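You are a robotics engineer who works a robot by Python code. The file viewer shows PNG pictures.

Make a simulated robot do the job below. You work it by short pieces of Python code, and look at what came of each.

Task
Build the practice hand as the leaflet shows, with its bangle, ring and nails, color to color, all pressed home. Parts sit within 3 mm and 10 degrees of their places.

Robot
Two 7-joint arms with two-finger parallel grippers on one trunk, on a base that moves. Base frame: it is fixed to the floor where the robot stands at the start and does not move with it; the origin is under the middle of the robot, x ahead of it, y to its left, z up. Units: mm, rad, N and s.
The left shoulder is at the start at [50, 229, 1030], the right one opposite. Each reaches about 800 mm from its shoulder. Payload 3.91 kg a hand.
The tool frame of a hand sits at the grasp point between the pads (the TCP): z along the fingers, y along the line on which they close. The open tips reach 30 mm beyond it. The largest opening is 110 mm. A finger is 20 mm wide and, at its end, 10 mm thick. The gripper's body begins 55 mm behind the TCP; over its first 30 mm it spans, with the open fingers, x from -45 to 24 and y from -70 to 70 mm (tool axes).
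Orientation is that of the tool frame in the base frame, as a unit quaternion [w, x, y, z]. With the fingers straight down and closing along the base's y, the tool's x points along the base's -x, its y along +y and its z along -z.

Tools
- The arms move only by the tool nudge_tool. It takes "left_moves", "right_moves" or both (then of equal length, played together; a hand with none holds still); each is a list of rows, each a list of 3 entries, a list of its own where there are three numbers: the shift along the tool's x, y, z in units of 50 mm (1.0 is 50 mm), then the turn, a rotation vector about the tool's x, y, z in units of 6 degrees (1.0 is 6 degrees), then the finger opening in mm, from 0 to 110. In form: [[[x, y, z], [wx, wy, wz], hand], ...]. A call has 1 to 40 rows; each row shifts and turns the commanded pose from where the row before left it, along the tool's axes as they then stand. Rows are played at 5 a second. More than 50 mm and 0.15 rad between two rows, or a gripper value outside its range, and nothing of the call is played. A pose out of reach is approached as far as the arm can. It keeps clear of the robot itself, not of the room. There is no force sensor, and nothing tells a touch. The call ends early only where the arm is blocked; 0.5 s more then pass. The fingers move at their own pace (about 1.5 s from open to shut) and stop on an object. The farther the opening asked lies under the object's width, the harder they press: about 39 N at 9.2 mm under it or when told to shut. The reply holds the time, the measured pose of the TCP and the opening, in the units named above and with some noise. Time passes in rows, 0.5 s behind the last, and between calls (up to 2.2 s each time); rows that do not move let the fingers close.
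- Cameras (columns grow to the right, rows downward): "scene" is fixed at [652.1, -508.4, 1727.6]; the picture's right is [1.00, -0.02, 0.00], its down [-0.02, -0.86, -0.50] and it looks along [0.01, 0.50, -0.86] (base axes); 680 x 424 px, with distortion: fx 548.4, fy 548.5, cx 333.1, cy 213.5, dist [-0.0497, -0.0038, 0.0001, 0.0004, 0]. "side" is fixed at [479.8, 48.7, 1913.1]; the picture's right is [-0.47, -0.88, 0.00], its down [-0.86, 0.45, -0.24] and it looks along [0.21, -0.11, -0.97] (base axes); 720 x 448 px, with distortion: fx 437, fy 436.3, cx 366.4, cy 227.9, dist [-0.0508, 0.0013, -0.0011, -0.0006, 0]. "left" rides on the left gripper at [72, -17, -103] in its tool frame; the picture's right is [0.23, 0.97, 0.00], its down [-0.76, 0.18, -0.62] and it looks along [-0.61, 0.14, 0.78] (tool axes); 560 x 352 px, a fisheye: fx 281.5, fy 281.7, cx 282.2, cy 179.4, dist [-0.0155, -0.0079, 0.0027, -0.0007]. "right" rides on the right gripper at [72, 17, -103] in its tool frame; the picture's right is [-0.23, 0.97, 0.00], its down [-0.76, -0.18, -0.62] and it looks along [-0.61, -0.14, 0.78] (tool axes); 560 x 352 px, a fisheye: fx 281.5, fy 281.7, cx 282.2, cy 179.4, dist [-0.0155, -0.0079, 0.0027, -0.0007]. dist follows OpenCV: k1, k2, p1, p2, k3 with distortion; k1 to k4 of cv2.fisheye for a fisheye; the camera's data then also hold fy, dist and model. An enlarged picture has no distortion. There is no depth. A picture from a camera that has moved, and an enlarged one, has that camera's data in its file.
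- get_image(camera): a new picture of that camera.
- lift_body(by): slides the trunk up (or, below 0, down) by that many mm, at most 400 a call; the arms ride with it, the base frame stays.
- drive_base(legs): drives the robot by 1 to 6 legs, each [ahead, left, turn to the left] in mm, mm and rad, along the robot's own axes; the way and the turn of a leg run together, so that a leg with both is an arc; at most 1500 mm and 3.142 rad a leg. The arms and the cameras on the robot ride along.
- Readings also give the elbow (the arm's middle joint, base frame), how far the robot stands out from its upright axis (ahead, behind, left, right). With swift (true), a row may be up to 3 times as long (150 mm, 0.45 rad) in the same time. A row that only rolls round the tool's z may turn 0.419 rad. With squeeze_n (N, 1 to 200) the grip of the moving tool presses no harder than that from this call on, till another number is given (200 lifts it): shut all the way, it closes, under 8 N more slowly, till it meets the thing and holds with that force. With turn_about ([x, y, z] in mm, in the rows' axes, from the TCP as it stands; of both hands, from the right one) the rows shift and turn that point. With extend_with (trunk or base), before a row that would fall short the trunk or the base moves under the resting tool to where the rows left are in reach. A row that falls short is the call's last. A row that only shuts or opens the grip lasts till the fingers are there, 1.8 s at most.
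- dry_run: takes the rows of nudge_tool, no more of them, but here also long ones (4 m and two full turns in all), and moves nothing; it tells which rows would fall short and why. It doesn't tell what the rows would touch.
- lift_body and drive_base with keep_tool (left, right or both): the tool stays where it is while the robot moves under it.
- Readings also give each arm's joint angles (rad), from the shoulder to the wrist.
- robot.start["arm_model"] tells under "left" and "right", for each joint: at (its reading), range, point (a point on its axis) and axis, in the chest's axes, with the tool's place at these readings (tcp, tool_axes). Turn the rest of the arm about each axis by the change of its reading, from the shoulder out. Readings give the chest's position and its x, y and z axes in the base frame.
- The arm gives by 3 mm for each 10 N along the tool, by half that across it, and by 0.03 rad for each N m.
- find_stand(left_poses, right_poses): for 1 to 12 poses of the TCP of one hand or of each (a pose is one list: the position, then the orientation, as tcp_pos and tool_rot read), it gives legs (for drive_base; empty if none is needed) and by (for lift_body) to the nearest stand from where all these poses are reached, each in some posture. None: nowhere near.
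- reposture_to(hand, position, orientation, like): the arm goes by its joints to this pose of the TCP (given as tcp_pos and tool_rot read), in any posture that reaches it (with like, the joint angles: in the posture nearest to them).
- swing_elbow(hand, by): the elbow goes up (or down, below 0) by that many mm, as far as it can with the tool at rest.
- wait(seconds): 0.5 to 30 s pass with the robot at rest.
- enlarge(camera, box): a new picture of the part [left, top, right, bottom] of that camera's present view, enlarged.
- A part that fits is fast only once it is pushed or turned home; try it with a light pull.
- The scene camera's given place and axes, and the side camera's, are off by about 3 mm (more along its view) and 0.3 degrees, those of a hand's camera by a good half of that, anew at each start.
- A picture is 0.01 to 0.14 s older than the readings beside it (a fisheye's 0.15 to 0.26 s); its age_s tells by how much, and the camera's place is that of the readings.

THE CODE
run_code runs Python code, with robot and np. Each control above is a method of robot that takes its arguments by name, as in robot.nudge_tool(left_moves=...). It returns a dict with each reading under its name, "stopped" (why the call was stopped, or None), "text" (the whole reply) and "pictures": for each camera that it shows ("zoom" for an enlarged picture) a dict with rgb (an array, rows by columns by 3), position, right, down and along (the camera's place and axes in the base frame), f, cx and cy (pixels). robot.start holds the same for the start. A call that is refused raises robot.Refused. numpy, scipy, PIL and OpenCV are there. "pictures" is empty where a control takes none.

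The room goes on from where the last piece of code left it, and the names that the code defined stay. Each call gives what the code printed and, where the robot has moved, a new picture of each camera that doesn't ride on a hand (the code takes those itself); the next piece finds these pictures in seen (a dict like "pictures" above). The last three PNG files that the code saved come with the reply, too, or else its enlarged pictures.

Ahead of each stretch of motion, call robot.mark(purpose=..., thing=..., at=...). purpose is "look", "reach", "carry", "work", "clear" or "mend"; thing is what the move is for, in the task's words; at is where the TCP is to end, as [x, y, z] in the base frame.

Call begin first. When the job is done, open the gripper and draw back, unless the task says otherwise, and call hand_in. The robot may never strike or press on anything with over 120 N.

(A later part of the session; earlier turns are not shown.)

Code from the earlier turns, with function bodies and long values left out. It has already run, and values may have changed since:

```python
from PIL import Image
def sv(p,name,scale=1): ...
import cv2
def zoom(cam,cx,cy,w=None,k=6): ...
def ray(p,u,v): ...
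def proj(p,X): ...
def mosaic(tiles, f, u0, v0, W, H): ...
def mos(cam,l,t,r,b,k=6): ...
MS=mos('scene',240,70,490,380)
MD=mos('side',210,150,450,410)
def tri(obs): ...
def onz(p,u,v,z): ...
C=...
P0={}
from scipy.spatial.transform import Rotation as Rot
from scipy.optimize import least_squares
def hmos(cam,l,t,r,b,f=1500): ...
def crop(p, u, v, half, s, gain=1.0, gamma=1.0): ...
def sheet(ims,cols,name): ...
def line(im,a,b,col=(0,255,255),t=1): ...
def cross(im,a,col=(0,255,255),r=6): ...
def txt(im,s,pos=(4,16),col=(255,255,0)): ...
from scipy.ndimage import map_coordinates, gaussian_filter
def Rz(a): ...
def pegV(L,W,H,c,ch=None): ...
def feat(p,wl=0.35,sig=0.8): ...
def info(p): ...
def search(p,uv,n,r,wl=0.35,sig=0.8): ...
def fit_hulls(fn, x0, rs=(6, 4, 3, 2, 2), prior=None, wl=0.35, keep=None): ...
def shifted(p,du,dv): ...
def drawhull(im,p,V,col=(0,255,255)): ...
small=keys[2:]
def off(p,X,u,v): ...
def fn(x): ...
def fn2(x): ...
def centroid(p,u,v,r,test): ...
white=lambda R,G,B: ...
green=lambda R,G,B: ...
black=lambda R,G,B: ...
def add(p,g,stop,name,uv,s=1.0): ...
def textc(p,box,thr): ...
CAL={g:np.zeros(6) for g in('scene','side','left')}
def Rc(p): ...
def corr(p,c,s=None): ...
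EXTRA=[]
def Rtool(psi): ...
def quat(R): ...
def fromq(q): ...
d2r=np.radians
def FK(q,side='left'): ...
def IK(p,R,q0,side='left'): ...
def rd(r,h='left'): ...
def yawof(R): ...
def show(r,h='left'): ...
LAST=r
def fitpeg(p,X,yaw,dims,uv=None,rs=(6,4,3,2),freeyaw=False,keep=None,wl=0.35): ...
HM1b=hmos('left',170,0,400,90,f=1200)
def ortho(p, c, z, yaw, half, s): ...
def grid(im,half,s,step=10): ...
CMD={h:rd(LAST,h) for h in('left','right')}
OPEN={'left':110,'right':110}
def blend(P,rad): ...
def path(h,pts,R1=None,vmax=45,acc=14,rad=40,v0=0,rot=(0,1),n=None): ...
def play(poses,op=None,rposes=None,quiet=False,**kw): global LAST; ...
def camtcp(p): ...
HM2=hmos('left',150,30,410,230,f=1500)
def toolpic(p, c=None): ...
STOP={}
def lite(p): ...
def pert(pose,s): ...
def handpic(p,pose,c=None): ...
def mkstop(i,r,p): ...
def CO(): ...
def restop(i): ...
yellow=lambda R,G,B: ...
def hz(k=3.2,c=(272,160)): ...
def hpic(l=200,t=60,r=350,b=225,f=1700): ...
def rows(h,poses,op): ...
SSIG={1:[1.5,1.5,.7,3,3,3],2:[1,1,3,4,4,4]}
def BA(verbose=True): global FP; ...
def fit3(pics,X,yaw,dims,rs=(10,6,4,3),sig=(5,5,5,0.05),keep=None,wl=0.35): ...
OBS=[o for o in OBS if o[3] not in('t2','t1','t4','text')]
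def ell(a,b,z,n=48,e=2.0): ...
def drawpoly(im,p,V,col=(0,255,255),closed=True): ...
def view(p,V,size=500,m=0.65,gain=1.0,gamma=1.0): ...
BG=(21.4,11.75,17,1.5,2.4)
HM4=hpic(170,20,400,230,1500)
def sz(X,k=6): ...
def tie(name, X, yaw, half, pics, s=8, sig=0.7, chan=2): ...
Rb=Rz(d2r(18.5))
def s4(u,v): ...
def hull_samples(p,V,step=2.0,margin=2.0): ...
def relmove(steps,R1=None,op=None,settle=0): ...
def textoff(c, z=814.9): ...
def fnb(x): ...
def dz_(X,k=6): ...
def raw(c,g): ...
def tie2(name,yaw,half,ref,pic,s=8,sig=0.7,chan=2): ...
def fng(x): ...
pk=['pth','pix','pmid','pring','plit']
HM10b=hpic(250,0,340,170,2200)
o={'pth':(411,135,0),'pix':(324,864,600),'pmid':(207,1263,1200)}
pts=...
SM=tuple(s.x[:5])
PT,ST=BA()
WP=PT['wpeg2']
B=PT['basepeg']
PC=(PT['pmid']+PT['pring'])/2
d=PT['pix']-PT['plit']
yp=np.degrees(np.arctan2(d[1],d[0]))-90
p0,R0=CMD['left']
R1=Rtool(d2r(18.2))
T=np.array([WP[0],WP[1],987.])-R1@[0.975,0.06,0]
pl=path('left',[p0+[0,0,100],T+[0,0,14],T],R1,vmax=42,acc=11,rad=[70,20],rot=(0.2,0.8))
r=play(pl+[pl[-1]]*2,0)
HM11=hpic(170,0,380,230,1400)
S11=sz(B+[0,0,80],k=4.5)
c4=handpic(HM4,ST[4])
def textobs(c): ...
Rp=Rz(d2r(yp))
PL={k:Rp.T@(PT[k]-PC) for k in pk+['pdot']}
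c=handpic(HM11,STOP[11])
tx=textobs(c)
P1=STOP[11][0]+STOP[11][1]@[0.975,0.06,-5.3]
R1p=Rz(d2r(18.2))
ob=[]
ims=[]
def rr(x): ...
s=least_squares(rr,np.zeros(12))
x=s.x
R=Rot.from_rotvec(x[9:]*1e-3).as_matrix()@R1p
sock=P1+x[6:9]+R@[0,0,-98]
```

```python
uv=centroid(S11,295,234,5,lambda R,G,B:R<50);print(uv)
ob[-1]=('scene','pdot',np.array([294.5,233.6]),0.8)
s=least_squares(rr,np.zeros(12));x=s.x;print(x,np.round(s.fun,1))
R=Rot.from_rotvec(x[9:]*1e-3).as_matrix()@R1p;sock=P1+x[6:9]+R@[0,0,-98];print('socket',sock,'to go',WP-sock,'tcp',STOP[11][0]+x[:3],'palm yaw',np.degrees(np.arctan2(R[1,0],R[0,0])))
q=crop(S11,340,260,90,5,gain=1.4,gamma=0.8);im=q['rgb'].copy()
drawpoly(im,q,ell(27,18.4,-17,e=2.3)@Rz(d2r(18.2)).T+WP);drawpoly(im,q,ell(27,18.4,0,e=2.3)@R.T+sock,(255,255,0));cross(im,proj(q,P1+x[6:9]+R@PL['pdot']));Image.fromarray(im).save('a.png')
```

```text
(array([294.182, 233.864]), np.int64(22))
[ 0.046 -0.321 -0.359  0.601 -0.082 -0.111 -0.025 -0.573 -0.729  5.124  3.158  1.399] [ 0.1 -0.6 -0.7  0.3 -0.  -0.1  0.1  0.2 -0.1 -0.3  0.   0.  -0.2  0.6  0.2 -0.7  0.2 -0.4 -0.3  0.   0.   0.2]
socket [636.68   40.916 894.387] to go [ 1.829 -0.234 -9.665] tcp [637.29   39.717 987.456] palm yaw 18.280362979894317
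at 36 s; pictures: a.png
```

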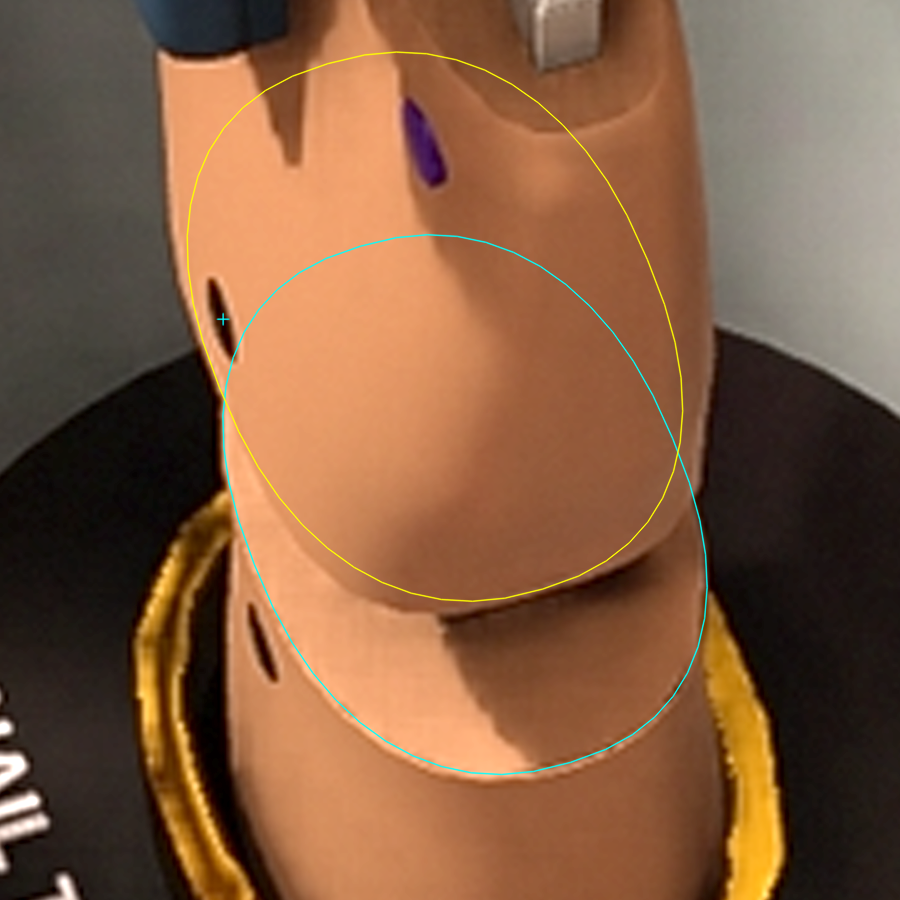

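```python
d=np.array([1.8,-0.2,0])
robot.mark(purpose='carry',thing='palm',at=[639,39.6,961])
r=relmove([d*0.7+[0,0,-2],d+[0,0,-5],d+[0,0,-8],d+[0,0,-10.5],d+[0,0,-13],d+[0,0,-16],d+[0,0,-19]])
dz=rd(r)[0][2]-CMD['left'][0][2]
if dz<2.2:
    robot.mark(purpose='work',thing='press the palm home',at=[639,39.6,961])
    r=relmove([[0,0,-3],[0,0,-6],[0,0,-9],[0,0,-11],[0,0,-13],[0,0,-14.5]],settle=1);z1=rd(r)[0][2]
    print('pressed',z1)
    if z1<962:
        robot.mark(purpose='work',thing='light pull on the palm',at=[639,39.6,962])
        up=z1+2.4-CMD['left'][0][2]
        r=relmove([[0,0,up*.5],[0,0,up*.85],[0,0,up]],settle=1);print('pulled',rd(r)[0][2]-z1)
S12=sz(B+[0,0,80],k=4.5);sv(crop(S12,340,212,(160,210),2.5,gain=1.3,gamma=0.8),'b.png')
```

```text
t 37.4 cmd [640.56  39.54 968.  ] meas-cmd [-2.36 -0.64  0.2 ] rot [5.1 3.7 0.6] open 26.0 stop None
t 38.8 cmd [640.56  39.54 953.5 ] meas-cmd [-1.76  0.16  7.  ] rot [ 0.  -0.  -1.1] open 26.0 stop None
pressed 960.5
t 39.7 cmd [640.56  39.54 962.9 ] meas-cmd [-0.66  0.26 -2.5 ] rot [0.3 7.2 3.3] open 26.0 stop None
pulled -0.10000000000002274
at 40 s; pictures: scene, side, b.png
```

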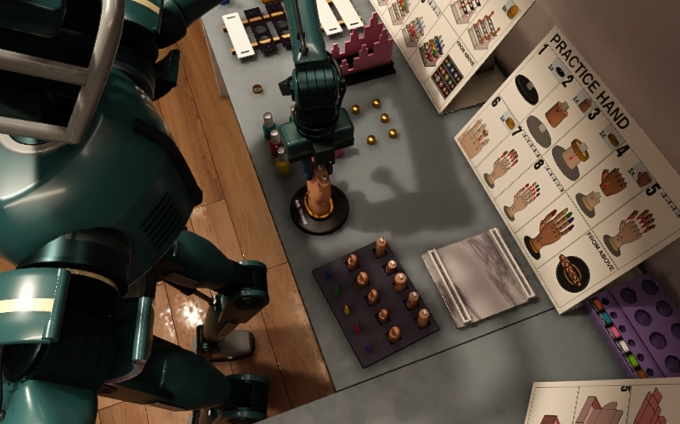

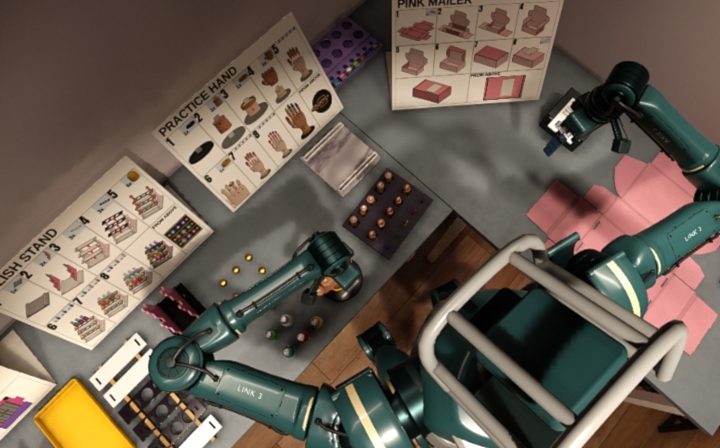

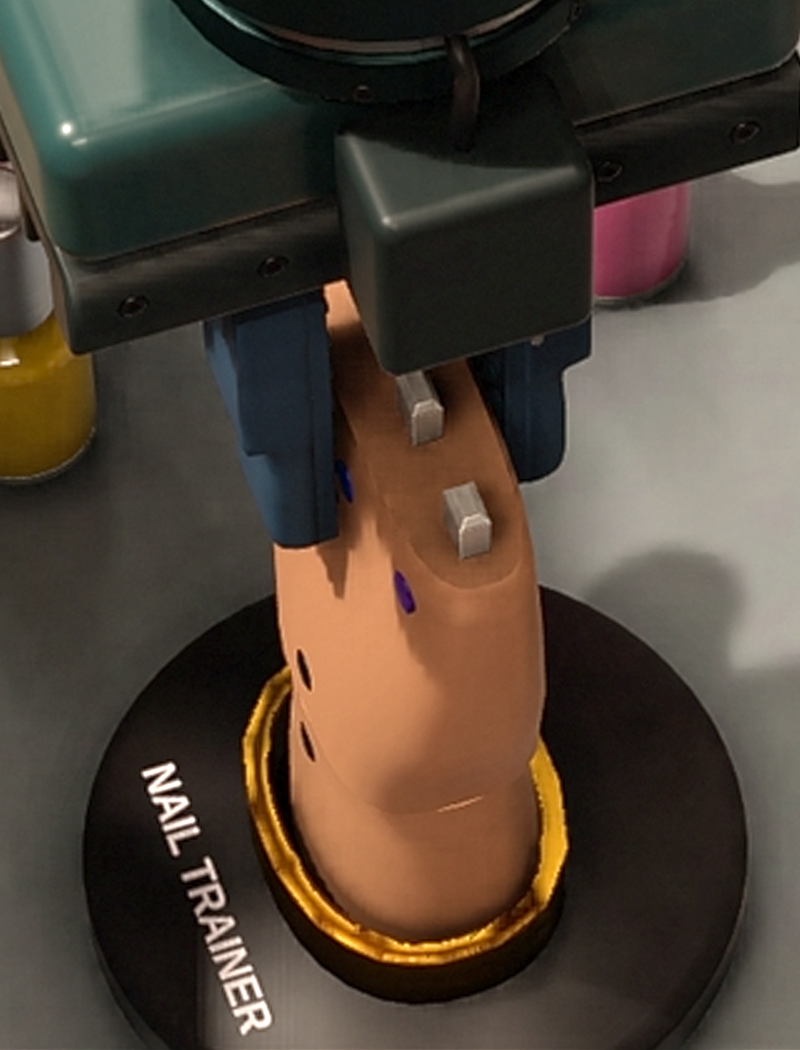

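```python
cS=corr(MS,CAL['scene']);cD=corr(MD,CAL['side']);c1b=handpic(HM1b,ST[1]);c2=handpic(HM2,ST[2])
for k in('t1','t2','t3','t4'): print(k,tri([(cS,*C[k][:2]),(cD,*C[k][2:])]))
for k in('Lg','Lp','Lr','Lb','Ly'): print(k,PT[k])
for k in('Sy','Sr','Sb','Sp','Sg','Nb','Ng','Ny','Nr','Np'): P0[k]=tri([(cS,*C[k][:2]),(cD,*C[k][2:])])[0];print(k,P0[k])
TC=P0['Sb'].copy();yt=25.4
a=grid(ortho(cS,TC,808,yt,(80,105),7),(80,105),7);b=grid(ortho(cD,TC,808,yt,(80,105),7),(80,105),7)
Image.fromarray(np.clip(255*(a/255.*1.4)**0.7,0,255).astype(np.uint8)).save('a.png');Image.fromarray(np.clip(255*(b/255.*1.4)**0.7,0,255).astype(np.uint8)).save('b.png')
```

```text
t1 (array([623.141, -93.478, 807.947]), array([0.047, 0.047]))
t2 (array([759.698, -28.307, 808.628]), array([0.582, 0.582]))
t3 (array([ 846.416, -208.78 ,  811.435]), array([1.049, 1.049]))
t4 (array([ 708.698, -273.962,  809.293]), array([0.043, 0.043]))
Lg [749.954 -58.112 859.759]
Lp [768.231 -96.611 845.598]
Lr [ 780.852 -123.329  844.712]
Lb [ 799.337 -162.278  856.746]
Ly [ 814.119 -193.559  853.827]
Sy [694.929 -85.726 825.929]
Sr [ 710.547 -119.895  822.919]
Sb [ 727.171 -154.502  828.73 ]
Sp [ 743.45  -189.145  826.3  ]
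Sg [ 759.527 -223.503  831.103]
Nb [ 650.522 -108.625  850.034]
Ng [ 666.382 -142.458  851.048]
Ny [ 682.125 -176.262  851.661]
Nr [ 697.803 -210.303  855.171]
Np [ 714.723 -243.997  850.018]
at 40 s; pictures: a.png, b.png
```

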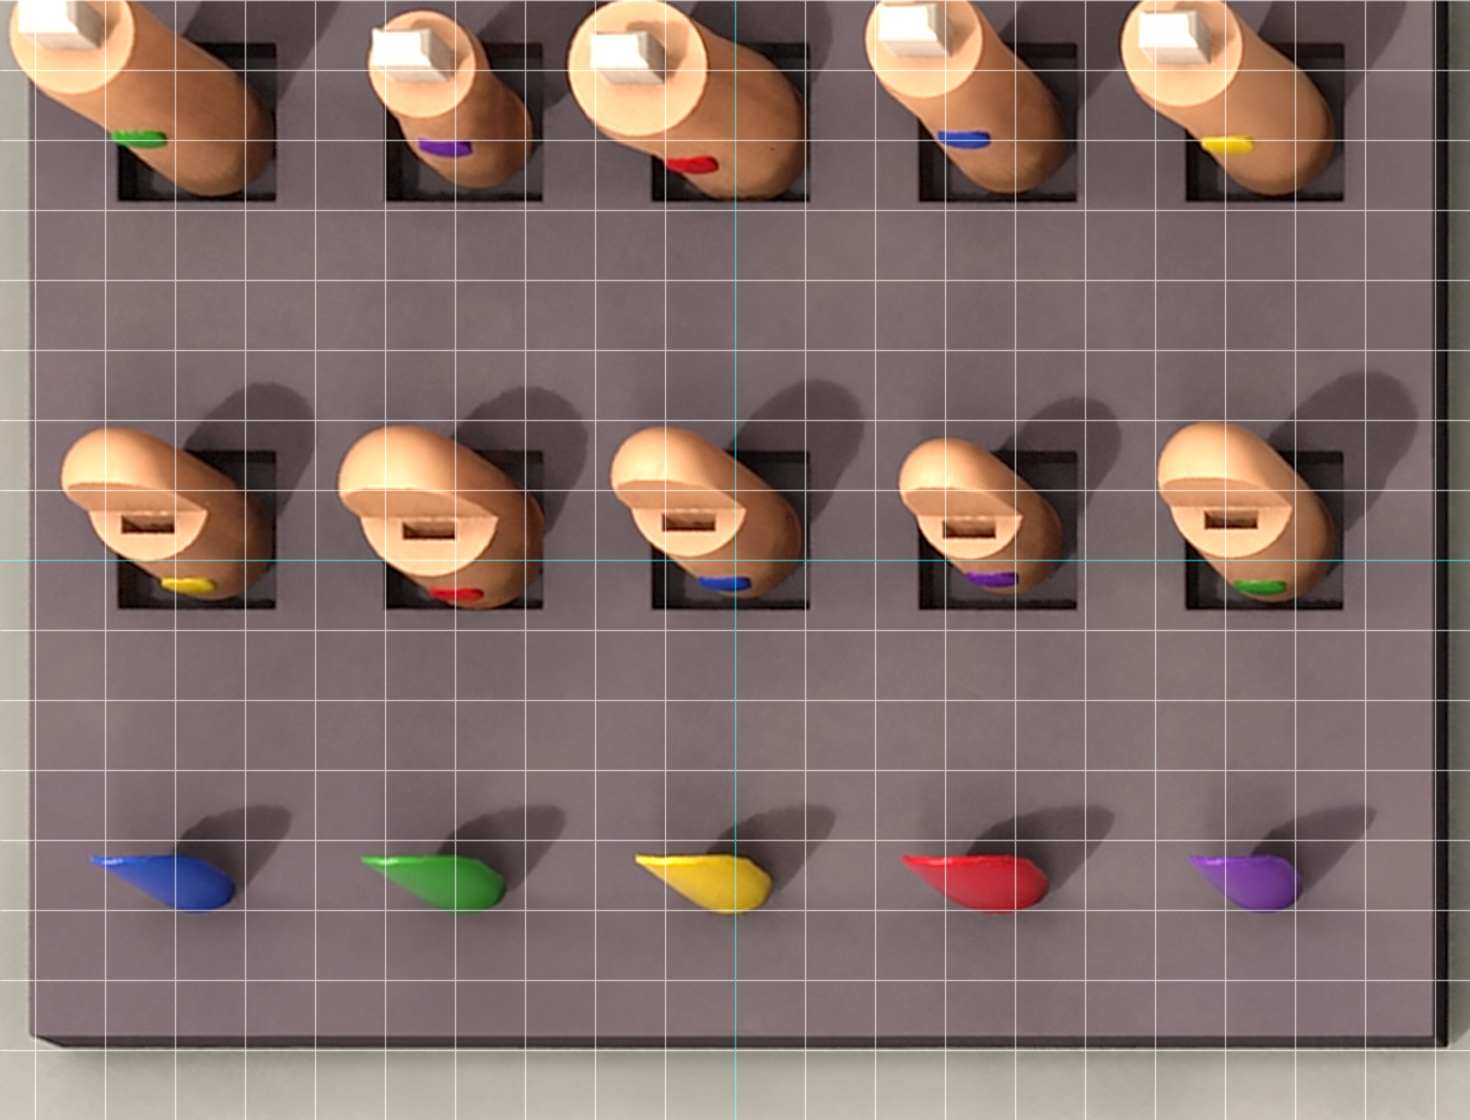

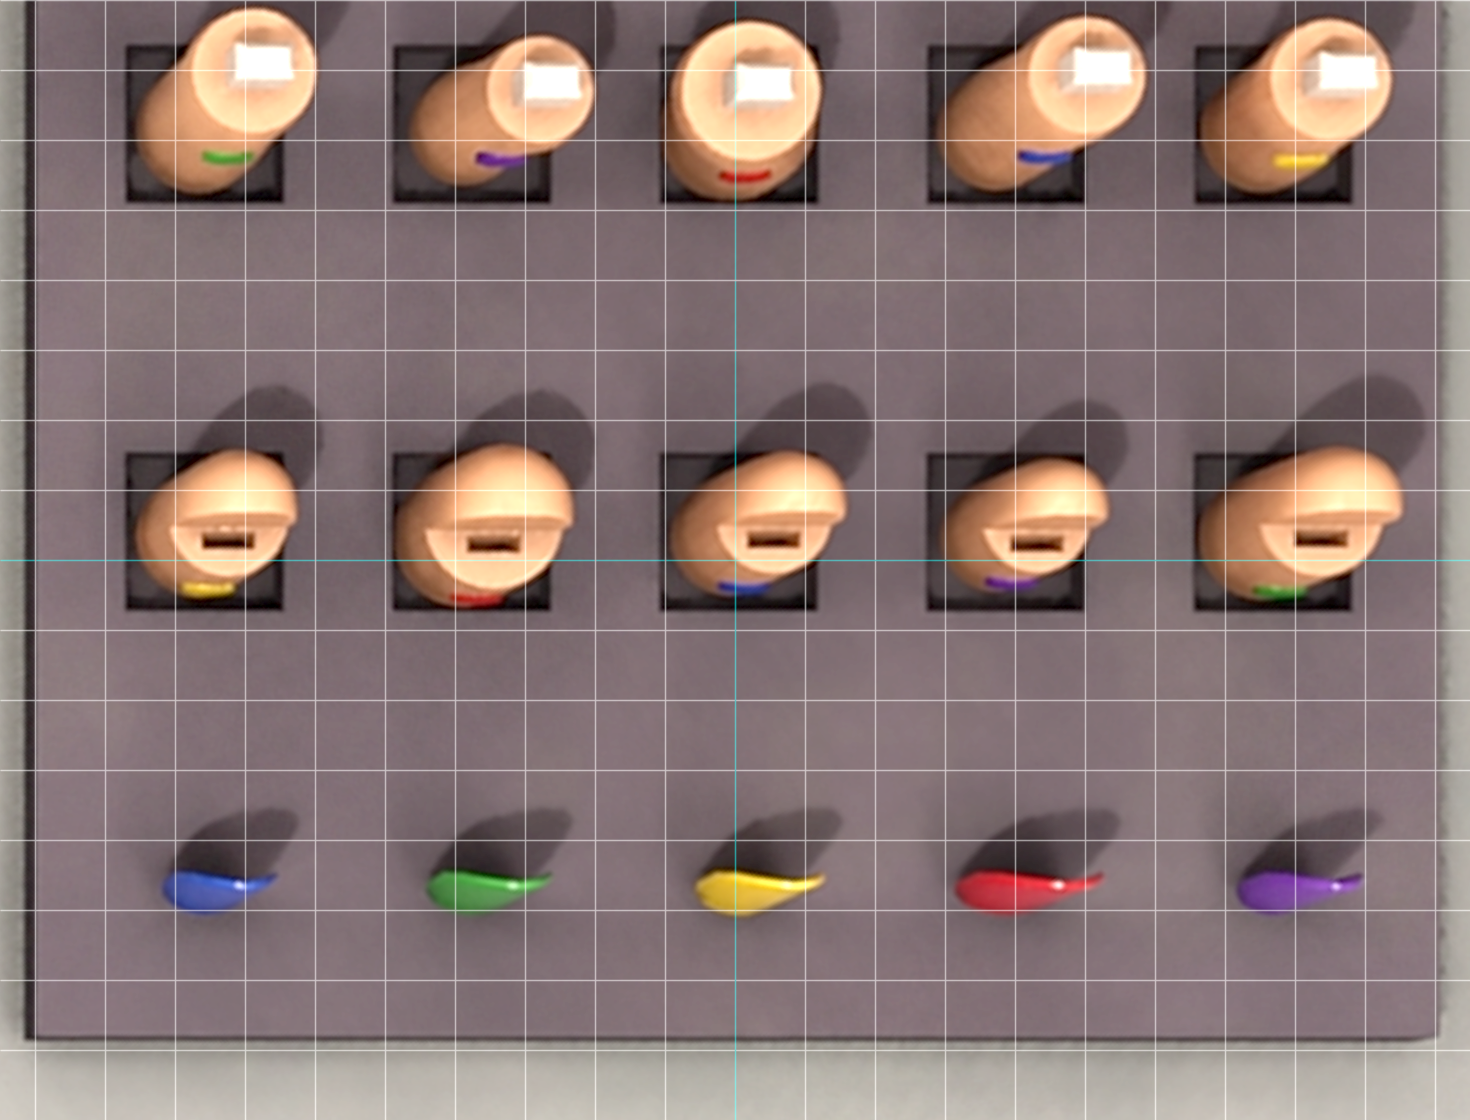

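```python
Rt=Rz(d2r(yt))
def o2w(px,py): return np.array([TC[0],TC[1],808])+Rt@[80-py/7,105-px/7,0]
def tri2(a,b): return tri([(cS,*proj(cS,o2w(*a))),(cD,*proj(cD,o2w(*b)))])[0]
sx=[197.5,464.5,731,998,1264.5];dx=[205,472,739,1006,1273.5]
PK={}
for k,a,b in zip(('Lg','Lp','Lr','Lb','Ly'),sx,dx):
    PK[k]=tri2((a,122.5),(b,125));print(k,PK[k],'peg from pocket',Rt.T@(PT[k]-PK[k]))
for k,a,b in zip(('Ty','Tr','Tb','Tp','Tg'),sx,dx): PK[k]=tri2((a,530),(b,532));print(k,PK[k])
SL={}
for k,a,b in zip(('Ty','Tr','Tb','Tp','Tg'),[(148,523),(429,530),(689,521),(969,528),(1231,519)],[(228,541),(494,544),(774,540),(1037,544),(1321,539)]):
    SL[k]=tri2(a,b);print(k,'slot',SL[k],Rt.T@(SL[k]-PK[k]))
NT={}
for k,a,b in zip(('Nb','Ng','Ny','Nr','Np'),[(91,859),(361,859),(636,859),(902,859),(1189,859)],[(277,877),(551,877),(825,878),(1103,877),(1362,878)]):
    NT[k]=tri2(a,b);print(k,'tip',NT[k],Rt.T@(NT[k]-PK['Tb']))
# bottom circles
ims=[]
rad={'Lg':9,'Lp':8,'Lr':10,'Lb':8.6,'Ly':8.8}
for p in(cS,cD):
  for k in rad:
    Vs=[ell(rad[k],rad[k],0)+[PK[k][0],PK[k][1],804],ell(rad[k],rad[k],-9.1)+PT[k]]
    c=view(p,np.vstack(Vs),380,0.7,gain=1.4,gamma=0.7);im=c['rgb'].copy()
    for V in Vs: drawpoly(im,c,V)
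    ims.append(im)
sheet(ims,5,'a.png');
```

```text
Lg [750.436 -59.256 809.853] peg from pocket [ 0.055  1.24  49.905]
Lp [766.762 -93.652 809.876] peg from pocket [ 0.058 -3.303 35.722]
Lr [ 783.048 -128.029  810.017] peg from pocket [ 0.032  5.187 34.695]
Lb [ 799.37  -162.418  810.041] peg from pocket [ 0.03   0.14  46.704]
Ly [ 815.633 -196.818  810.307] peg from pocket [ 0.03   3.593 43.52 ]
Ty [697.979 -84.16  809.837]
Tr [ 714.307 -118.556  809.858]
Tb [ 730.601 -152.93   809.999]
Tp [ 746.925 -187.318  810.022]
Tg [ 763.202 -221.713  810.289]
Ty slot [694.916 -85.496 827.113] [-3.34   0.107 17.276]
Tr slot [ 711.192 -119.953  823.737] [-3.414  0.074 13.879]
Tb slot [ 727.522 -154.377  828.74 ] [-3.402  0.013 18.741]
Tp slot [ 743.783 -188.76   824.89 ] [-3.457  0.045 14.868]
Tg slot [ 760.067 -223.159  830.436] [-3.453  0.039 20.147]
Nb tip [ 650.269 -108.741  850.584] [-53.612  74.374  40.585]
Ng tip [ 666.104 -142.507  851.899] [-53.792  37.08   41.9  ]
Ny tip [ 682.096 -176.437  852.18 ] [-53.899  -0.43   42.181]
Nr tip [ 697.693 -210.106  855.261] [-54.251 -37.534  45.262]
Np tip [ 714.411 -243.643  849.524] [-53.535 -75.001  39.525]
at 40 s; pictures: a.png
```

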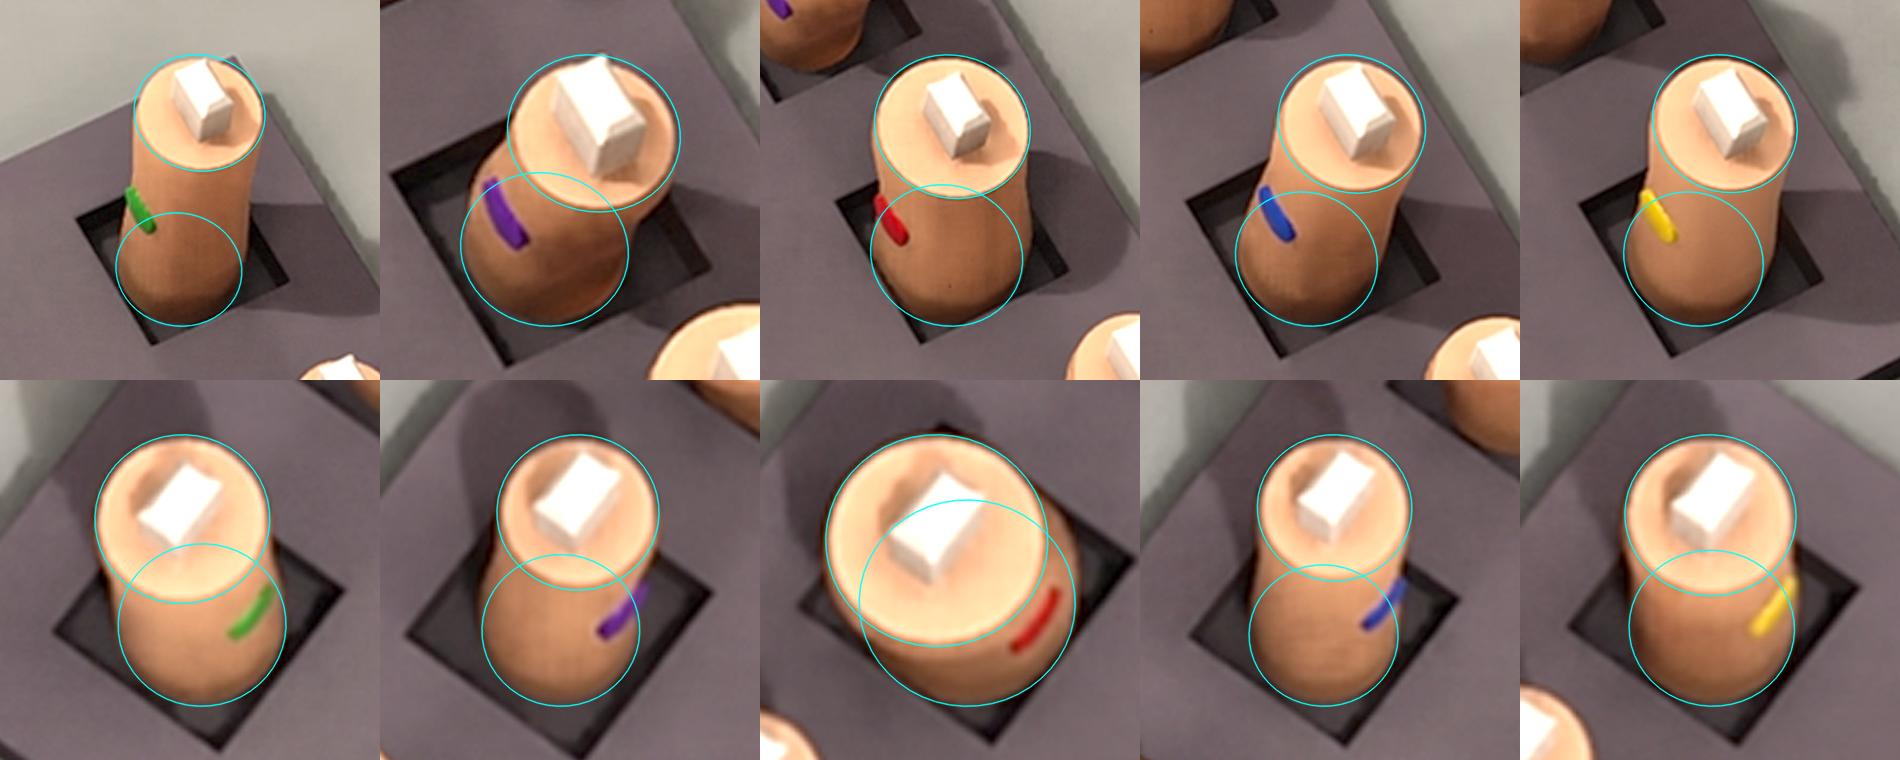

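```python
LEAN={k:Rt.T@(PT[k]-[PK[k][0],PK[k][1],804]) for k in('Lg','Lp','Lr','Lb','Ly')}
for k in LEAN: LEAN[k][0]=0
NS=[12]
def snap(box=(215,40,350,215),f=1800):
    H=hpic(*box,f);NS[0]+=1;mkstop(NS[0],LAST,H);i=NS[0]
    print('stop',i,'true-cmd',np.round(STOP[i][0]-CMD['left'][0],2),'yaw %.2f'%yawof(STOP[i][1]),'tilt',np.round(1e3*STOP[i][1][:2,2],1));return H,i
def release_and_reach(thing_old,thing,G,yaw,op0,op1,ztop,zapp):
    p0,R0=CMD['left']
    robot.mark(purpose='clear',thing=thing_old,at=list(map(float,p0)))
    play([(p0,R0)],op0,quiet=True)
    robot.mark(purpose='reach',thing=thing,at=list(map(float,G)))
    top=np.array([p0[0],p0[1],ztop]);app=np.array([G[0],G[1],zapp]);dv=app-top;mid=top+dv*np.array([.45,.45,0.05])
    pl=path('left',[top,mid,app,G],Rtool(d2r(yaw)),vmax=42,acc=11,rad=[14,50,25],rot=(0.25,0.75))
    print(' '.join(str(np.round(p).astype(int).tolist()) for p,R in pl))
    return play(pl+[pl[-1]],[op0 if i<4 else op1 for i in range(len(pl)+1)])
k='Lp';G=np.array([PK[k][0],PK[k][1],848.])+Rt@[0,LEAN[k][1]*0.6,0]
r=release_and_reach('palm','purple lower finger',G,yt,38,30,1016,925)
H,i=snap();c=handpic(H,STOP[i]);im=c['rgb'].copy()
for kk in('Lg','Lp'): drawhull(im,c,pegV(*SM)@Rt.T+PT[kk]);drawpoly(im,c,ell(rad[kk],rad[kk],0)+[PK[kk][0],PK[kk][1],804])
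Image.fromarray(im).save('a.png')
S13=sz(B+[0,0,110]);D13=dz_(B+[0,0,120]);sheet([crop(S13,340,212,(210,210),2,gain=1.3,gamma=0.8)['rgb'],crop(D13,360,224,(210,210),2,gain=1.3,gamma=0.8)['rgb']],2,'b.png');
```

```text
[641, 40, 969] [641, 40, 985] [643, 37, 1012] [667, 11, 1014] [694, -18, 1006] [718, -43, 985] [740, -66, 959] [760, -88, 932] [768, -95, 897] [768, -95, 871] [768, -95, 854] [768, -95, 848]
t 43.2 cmd [767.61 -95.44 848.  ] meas-cmd [-0.11  0.34 -1.1 ] rot [ 1.7 -1.1 -1.4] open 30.0 stop None
stop 13 true-cmd [-0.12  0.16 -1.39] yaw 25.34 tilt [0.6 2.3]
at 43 s; pictures: scene, side, a.png, b.png
```

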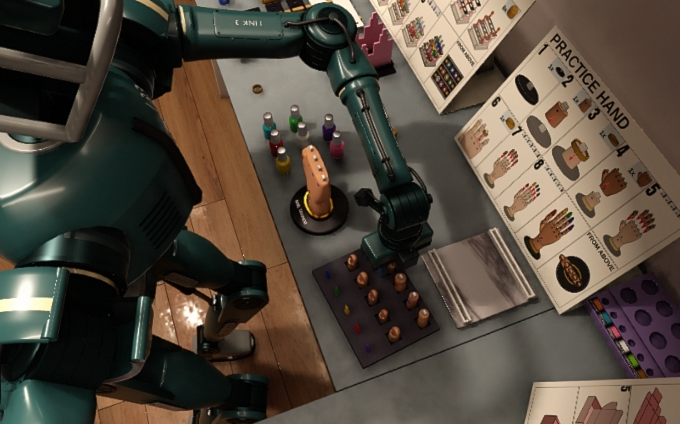

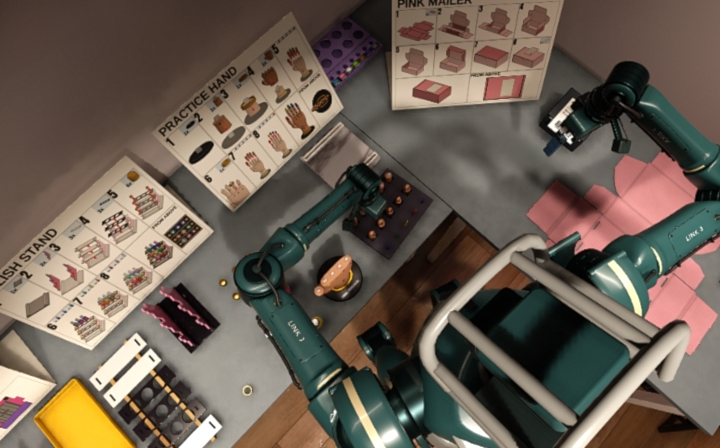

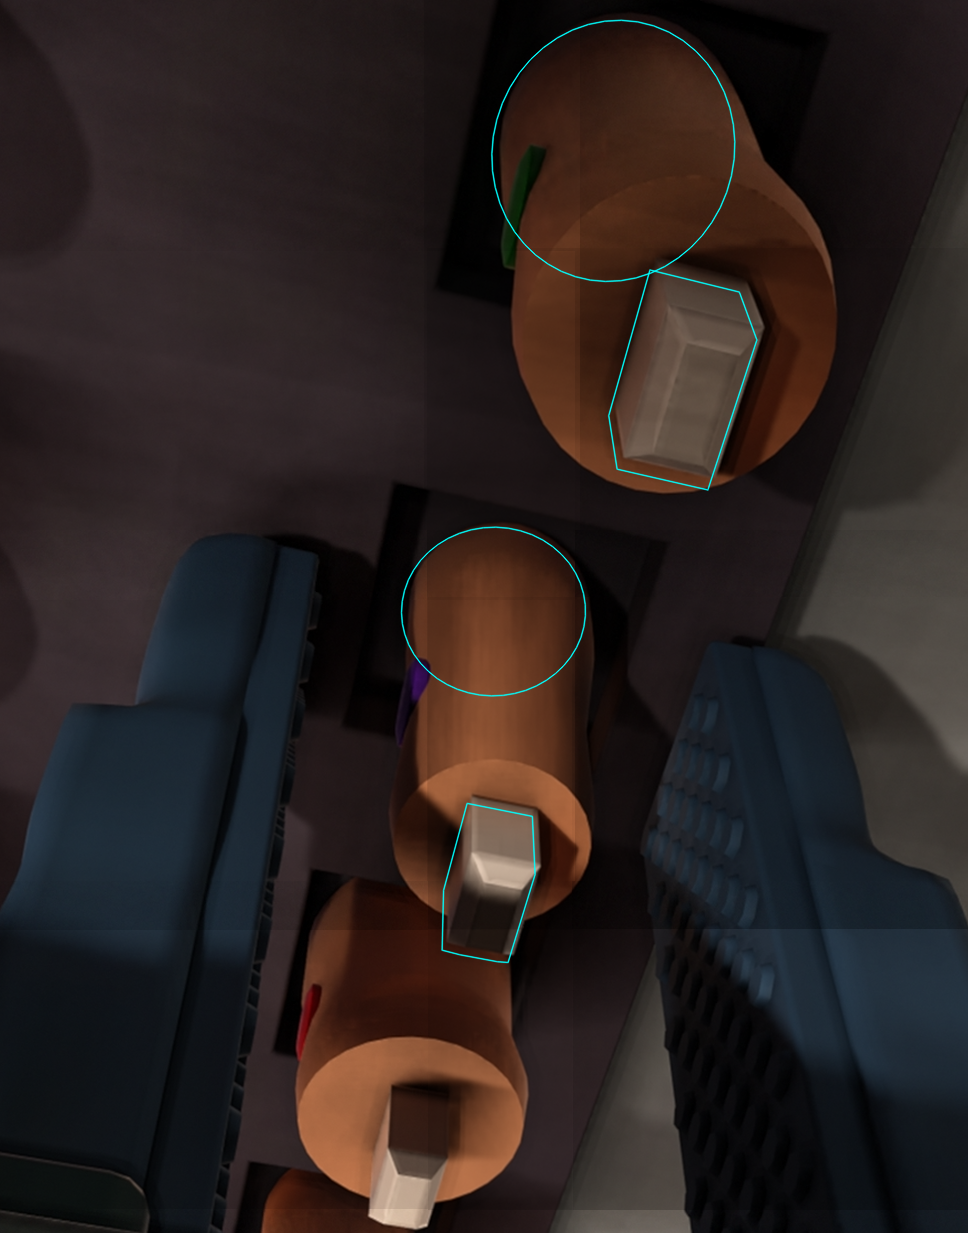

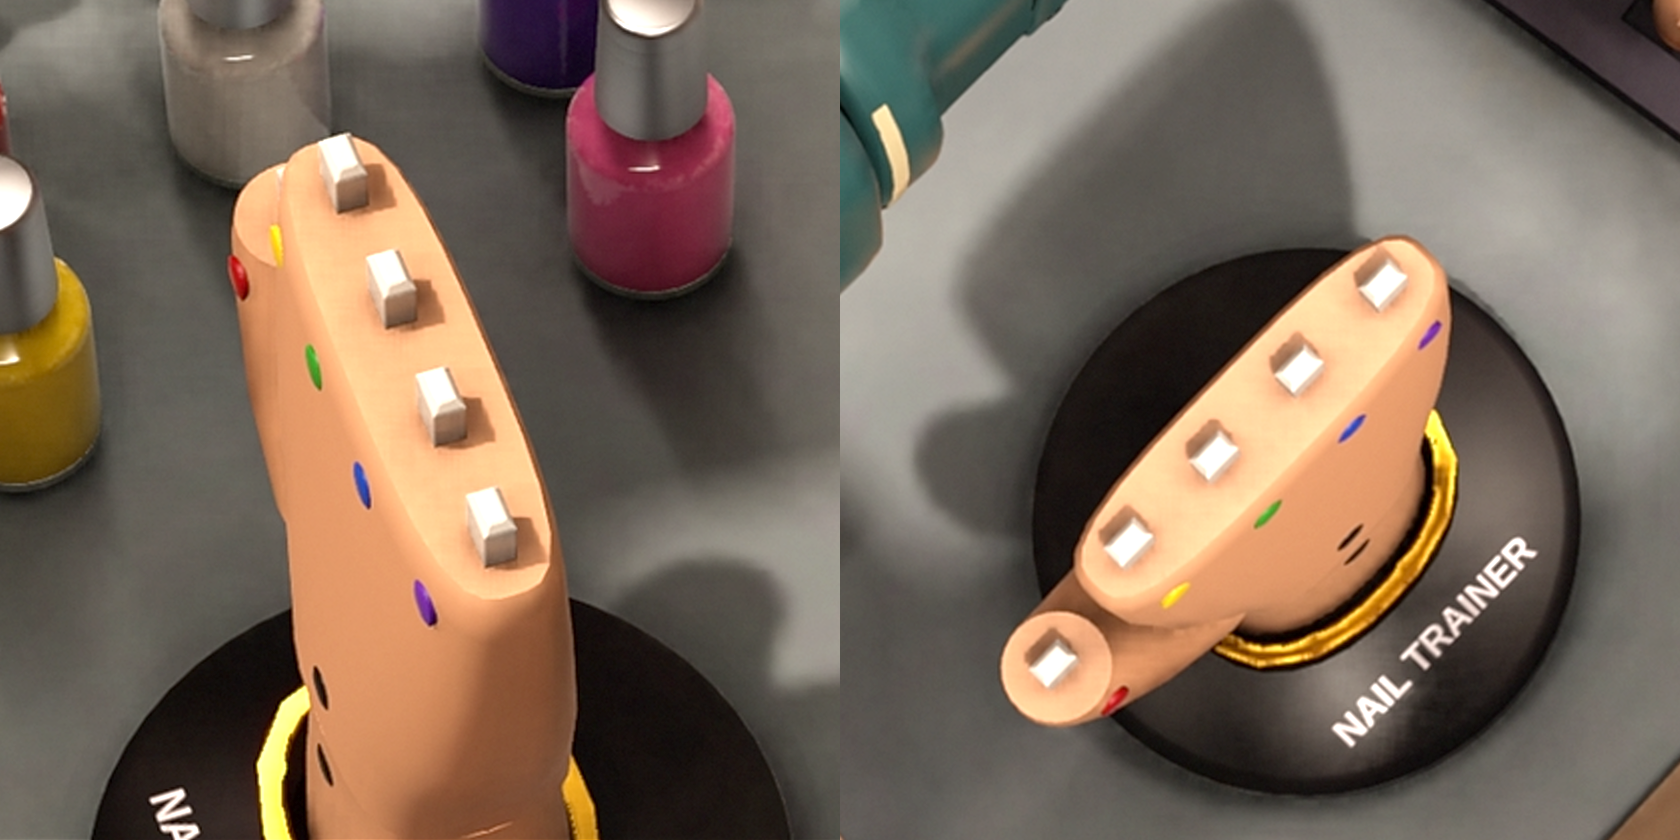

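```python
AK={'pth':'ath','pix':'aix','pmid':'amid','pring':'aring','plit':'alit'};ims=[]
for k,a in AK.items():
    X=np.array([WP[0],WP[1],965.8])+Rz(d2r(18.3))@PL[k];PT[a]=X
    for cc,g in((S13,'scene'),(D13,'side')):
        if a=='ath' and g=='scene': continue
        uv,_,e,im=fitpeg(cc,X,18.3,SM,rs=(4,3,2));ims.append(im);add(raw(cc,g),g,None,a,uv,0.5)
EXTRA.append(lambda P,x:np.array([P[k][2]-P['aix'][2] for k in('amid','aring','alit')]+[P['ath'][2]-P['aix'][2]+38])/0.2)
for kk in('Lg','Lp','Lr'):
    uv,y,e,im=fitpeg(c,PT[kk],yt,SM,rs=(16,10,6,4),freeyaw=True);ims.append(im);print(kk,y,e);add(H,'left',i,kk,uv,1.5)
SSIG[i]=[.5,.5,.5,2.2,2.2,2.2]
PT,ST=BA();sheet(ims,6,'a.png')
AC=(PT['amid']+PT['aring'])/2;d=PT['aix']-PT['alit'];ya=np.degrees(np.arctan2(d[1],d[0]))-90;Ra=Rz(d2r(ya));print('assembly',AC,ya,'wrist peg',PT['wpeg2'])
for a in AK.values(): print(a,PT[a],Ra.T@(PT[a]-AC))
print('Lp in tool',ST[i][1].T@(PT['Lp']-ST[i][0]),yawof(ST[i][1]))
```

```text
Lg 24.629383986882893 0.893928292768198
Lp 24.49342067916327 0.8031850248749177
Lr 24.586109806536648 0.9133401825147287
scene [ 0.641 -1.245 -4.169  0.639  0.635  2.62 ] +- [1.394 1.829 1.474 1.812 1.357 1.315]
side [ 0.276  1.826  2.304  1.571 -0.006  1.178] +- [1.706 1.738 1.495 1.6   1.589 1.25 ]
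left [-0.789 -0.623  2.386 -0.312  1.19   0.454] +- [0.257 0.467 0.619 1.647 1.546 0.959]
{0: [-0.1, 0.3, 0.1, 2.2, 0.2, 0.5], 1: [3.5, -0.7, -1.3, -1.9, -1.1, -0.1], 2: [-0.0, 0.3, 2.5, 1.9, -4.5, 0.9], 3: [0.5, 0.5, 0.2, -0.1, 0.1, 0.0], 4: [-0.3, -0.9, -0.0, -0.7, 1.2, 0.3], 8: [0.0, 0.1, -0.0, 0.8, -0.3, -0.2], 10: [-0.2, 0.2, 0.1, 0.1, -0.0, -0.1], 13: [-0.0, -0.4, 0.1, 0.1, 0.1, -0.3]} finger [ 9.714  0.943 29.765] sd pt [0.394 0.434 0.88 ]
rms 0.255946692234462 []
finger res [ 0.5 -0.6 -0.2  0.8 -0.4  0.2 -0.3  0.  -0.1 -0.1  0.2  0.   0.7 -0.5 -0.2  0.1 -0.5 -1.  -0.9  0.4]
assembly [638.295  40.9   965.108] 18.211402526653117 wrist peg [638.509  40.778 884.771]
ath [620.366  96.075 927.101] [  0.212  58.015 -38.007]
aix [627.937  72.363 965.101] [-0.006 33.124 -0.007]
amid [634.854  51.378 965.112] [ 0.006 11.029  0.004]
aring [641.736  30.421 965.104] [ -0.006 -11.029  -0.004]
alit [648.629   9.471 965.098] [ -0.006 -33.084  -0.01 ]
Lp in tool [-1.01   0.367  1.213] 25.329164119245647
at 43 s; pictures: a.png
```

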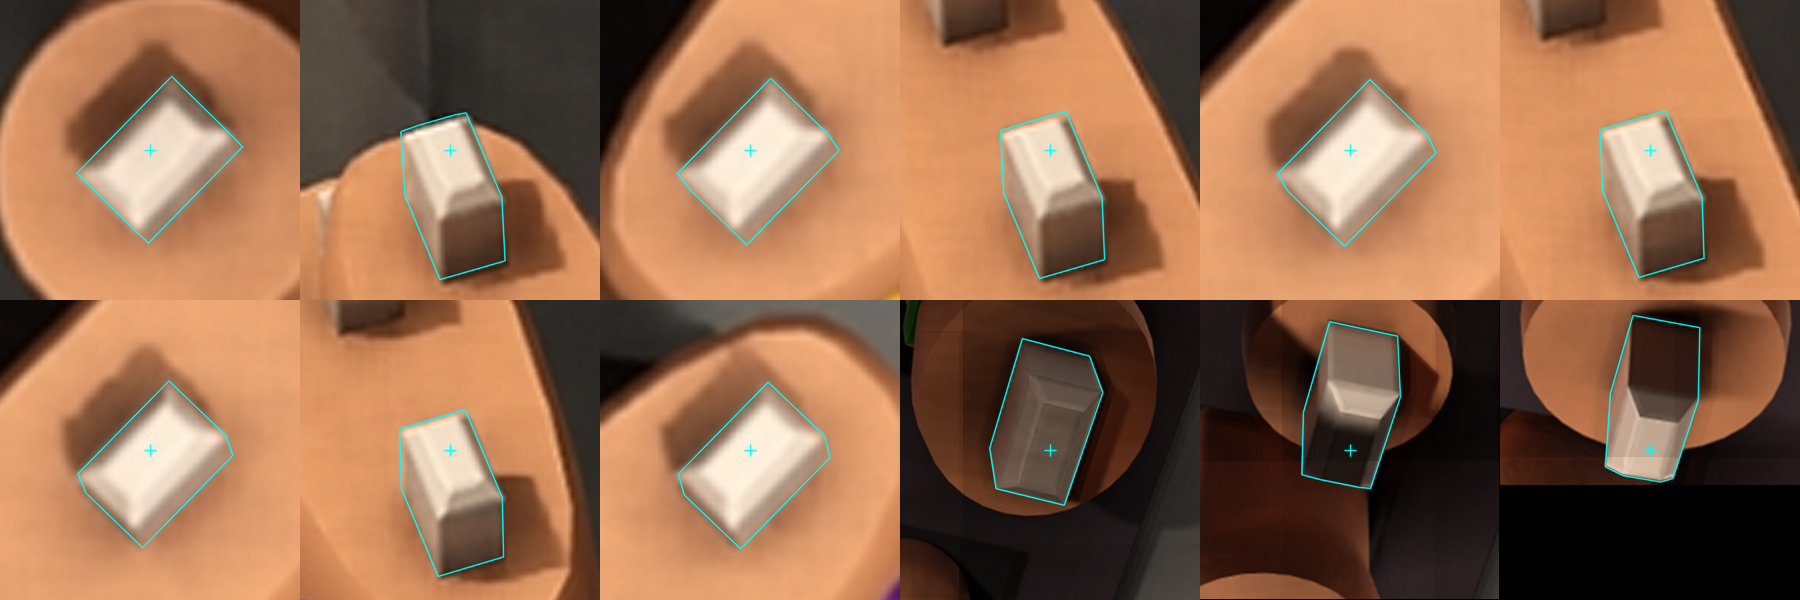

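```python
def grip(shift=None):
    p0,R0=CMD['left']
    if shift is None: return play([(p0,R0)],0)
    g=p0+shift;return play([(g,R0),(g,R0),(g,R0)],[OPEN['left'],OPEN['left'],0])
def carry(thing,T,yaw,zlift,ztop,frac=0.55):
    p0,R0=CMD['left'];robot.mark(purpose='carry',thing=thing,at=list(map(float,T)))
    a=np.array([p0[0],p0[1],zlift]);top=np.array([T[0],T[1],ztop]);mid=a+(top-a)*np.array([frac,frac,1])
    pl=path('left',[a,mid,top,T],Rtool(d2r(yaw)),vmax=42,acc=10,rad=[28,50,14],rot=(0.25,0.8))
    print(' '.join(str(np.round(p).astype(int).tolist()) for p,R in pl))
    return play(pl+[pl[-1]]*2,0)
k='Lp';tgt='alit';pegT=ST[i][1].T@(PT[k]-ST[i][0]);pegT[1]=0
sockT=pegT+np.array([-LEAN[k][1],0,LEAN[k][2]]);Hpre=H
R1=Rtool(d2r(ya));T=PT[tgt]+[0,0,6]-R1@sockT
grip();r=carry('purple lower finger',T,ya,925,T[2]+12)
H,i=snap((215,20,350,215));sv(H,'a.png');S=sz(PT[tgt]+[0,0,15]);sv(crop(S,340,212,(130,170),3.5,gain=1.3,gamma=0.8),'b.png')
```

```text
t 44.0 cmd [767.61 -95.44 848.  ] meas-cmd [-0.11  0.24 -1.1 ] rot [ 1.7 -1.1 -1.4] open 13.6 stop None
[768, -95, 854] [768, -95, 869] [768, -95, 893] [763, -92, 926] [746, -76, 959] [726, -59, 990] [702, -39, 1016] [678, -18, 1026] [660, -2, 1026] [650, 7, 1019] [649, 7, 1014]
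t 46.7 cmd [ 649.35    7.29 1013.91] meas-cmd [-1.35 -0.89 -0.81] rot [-2.1  4.   5.9] open 13.6 stop None
stop 14 true-cmd [-0.8  -1.37 -0.68] yaw 18.54 tilt [-3.7 -1.3]
at 47 s; pictures: scene, side, a.png, b.png
```

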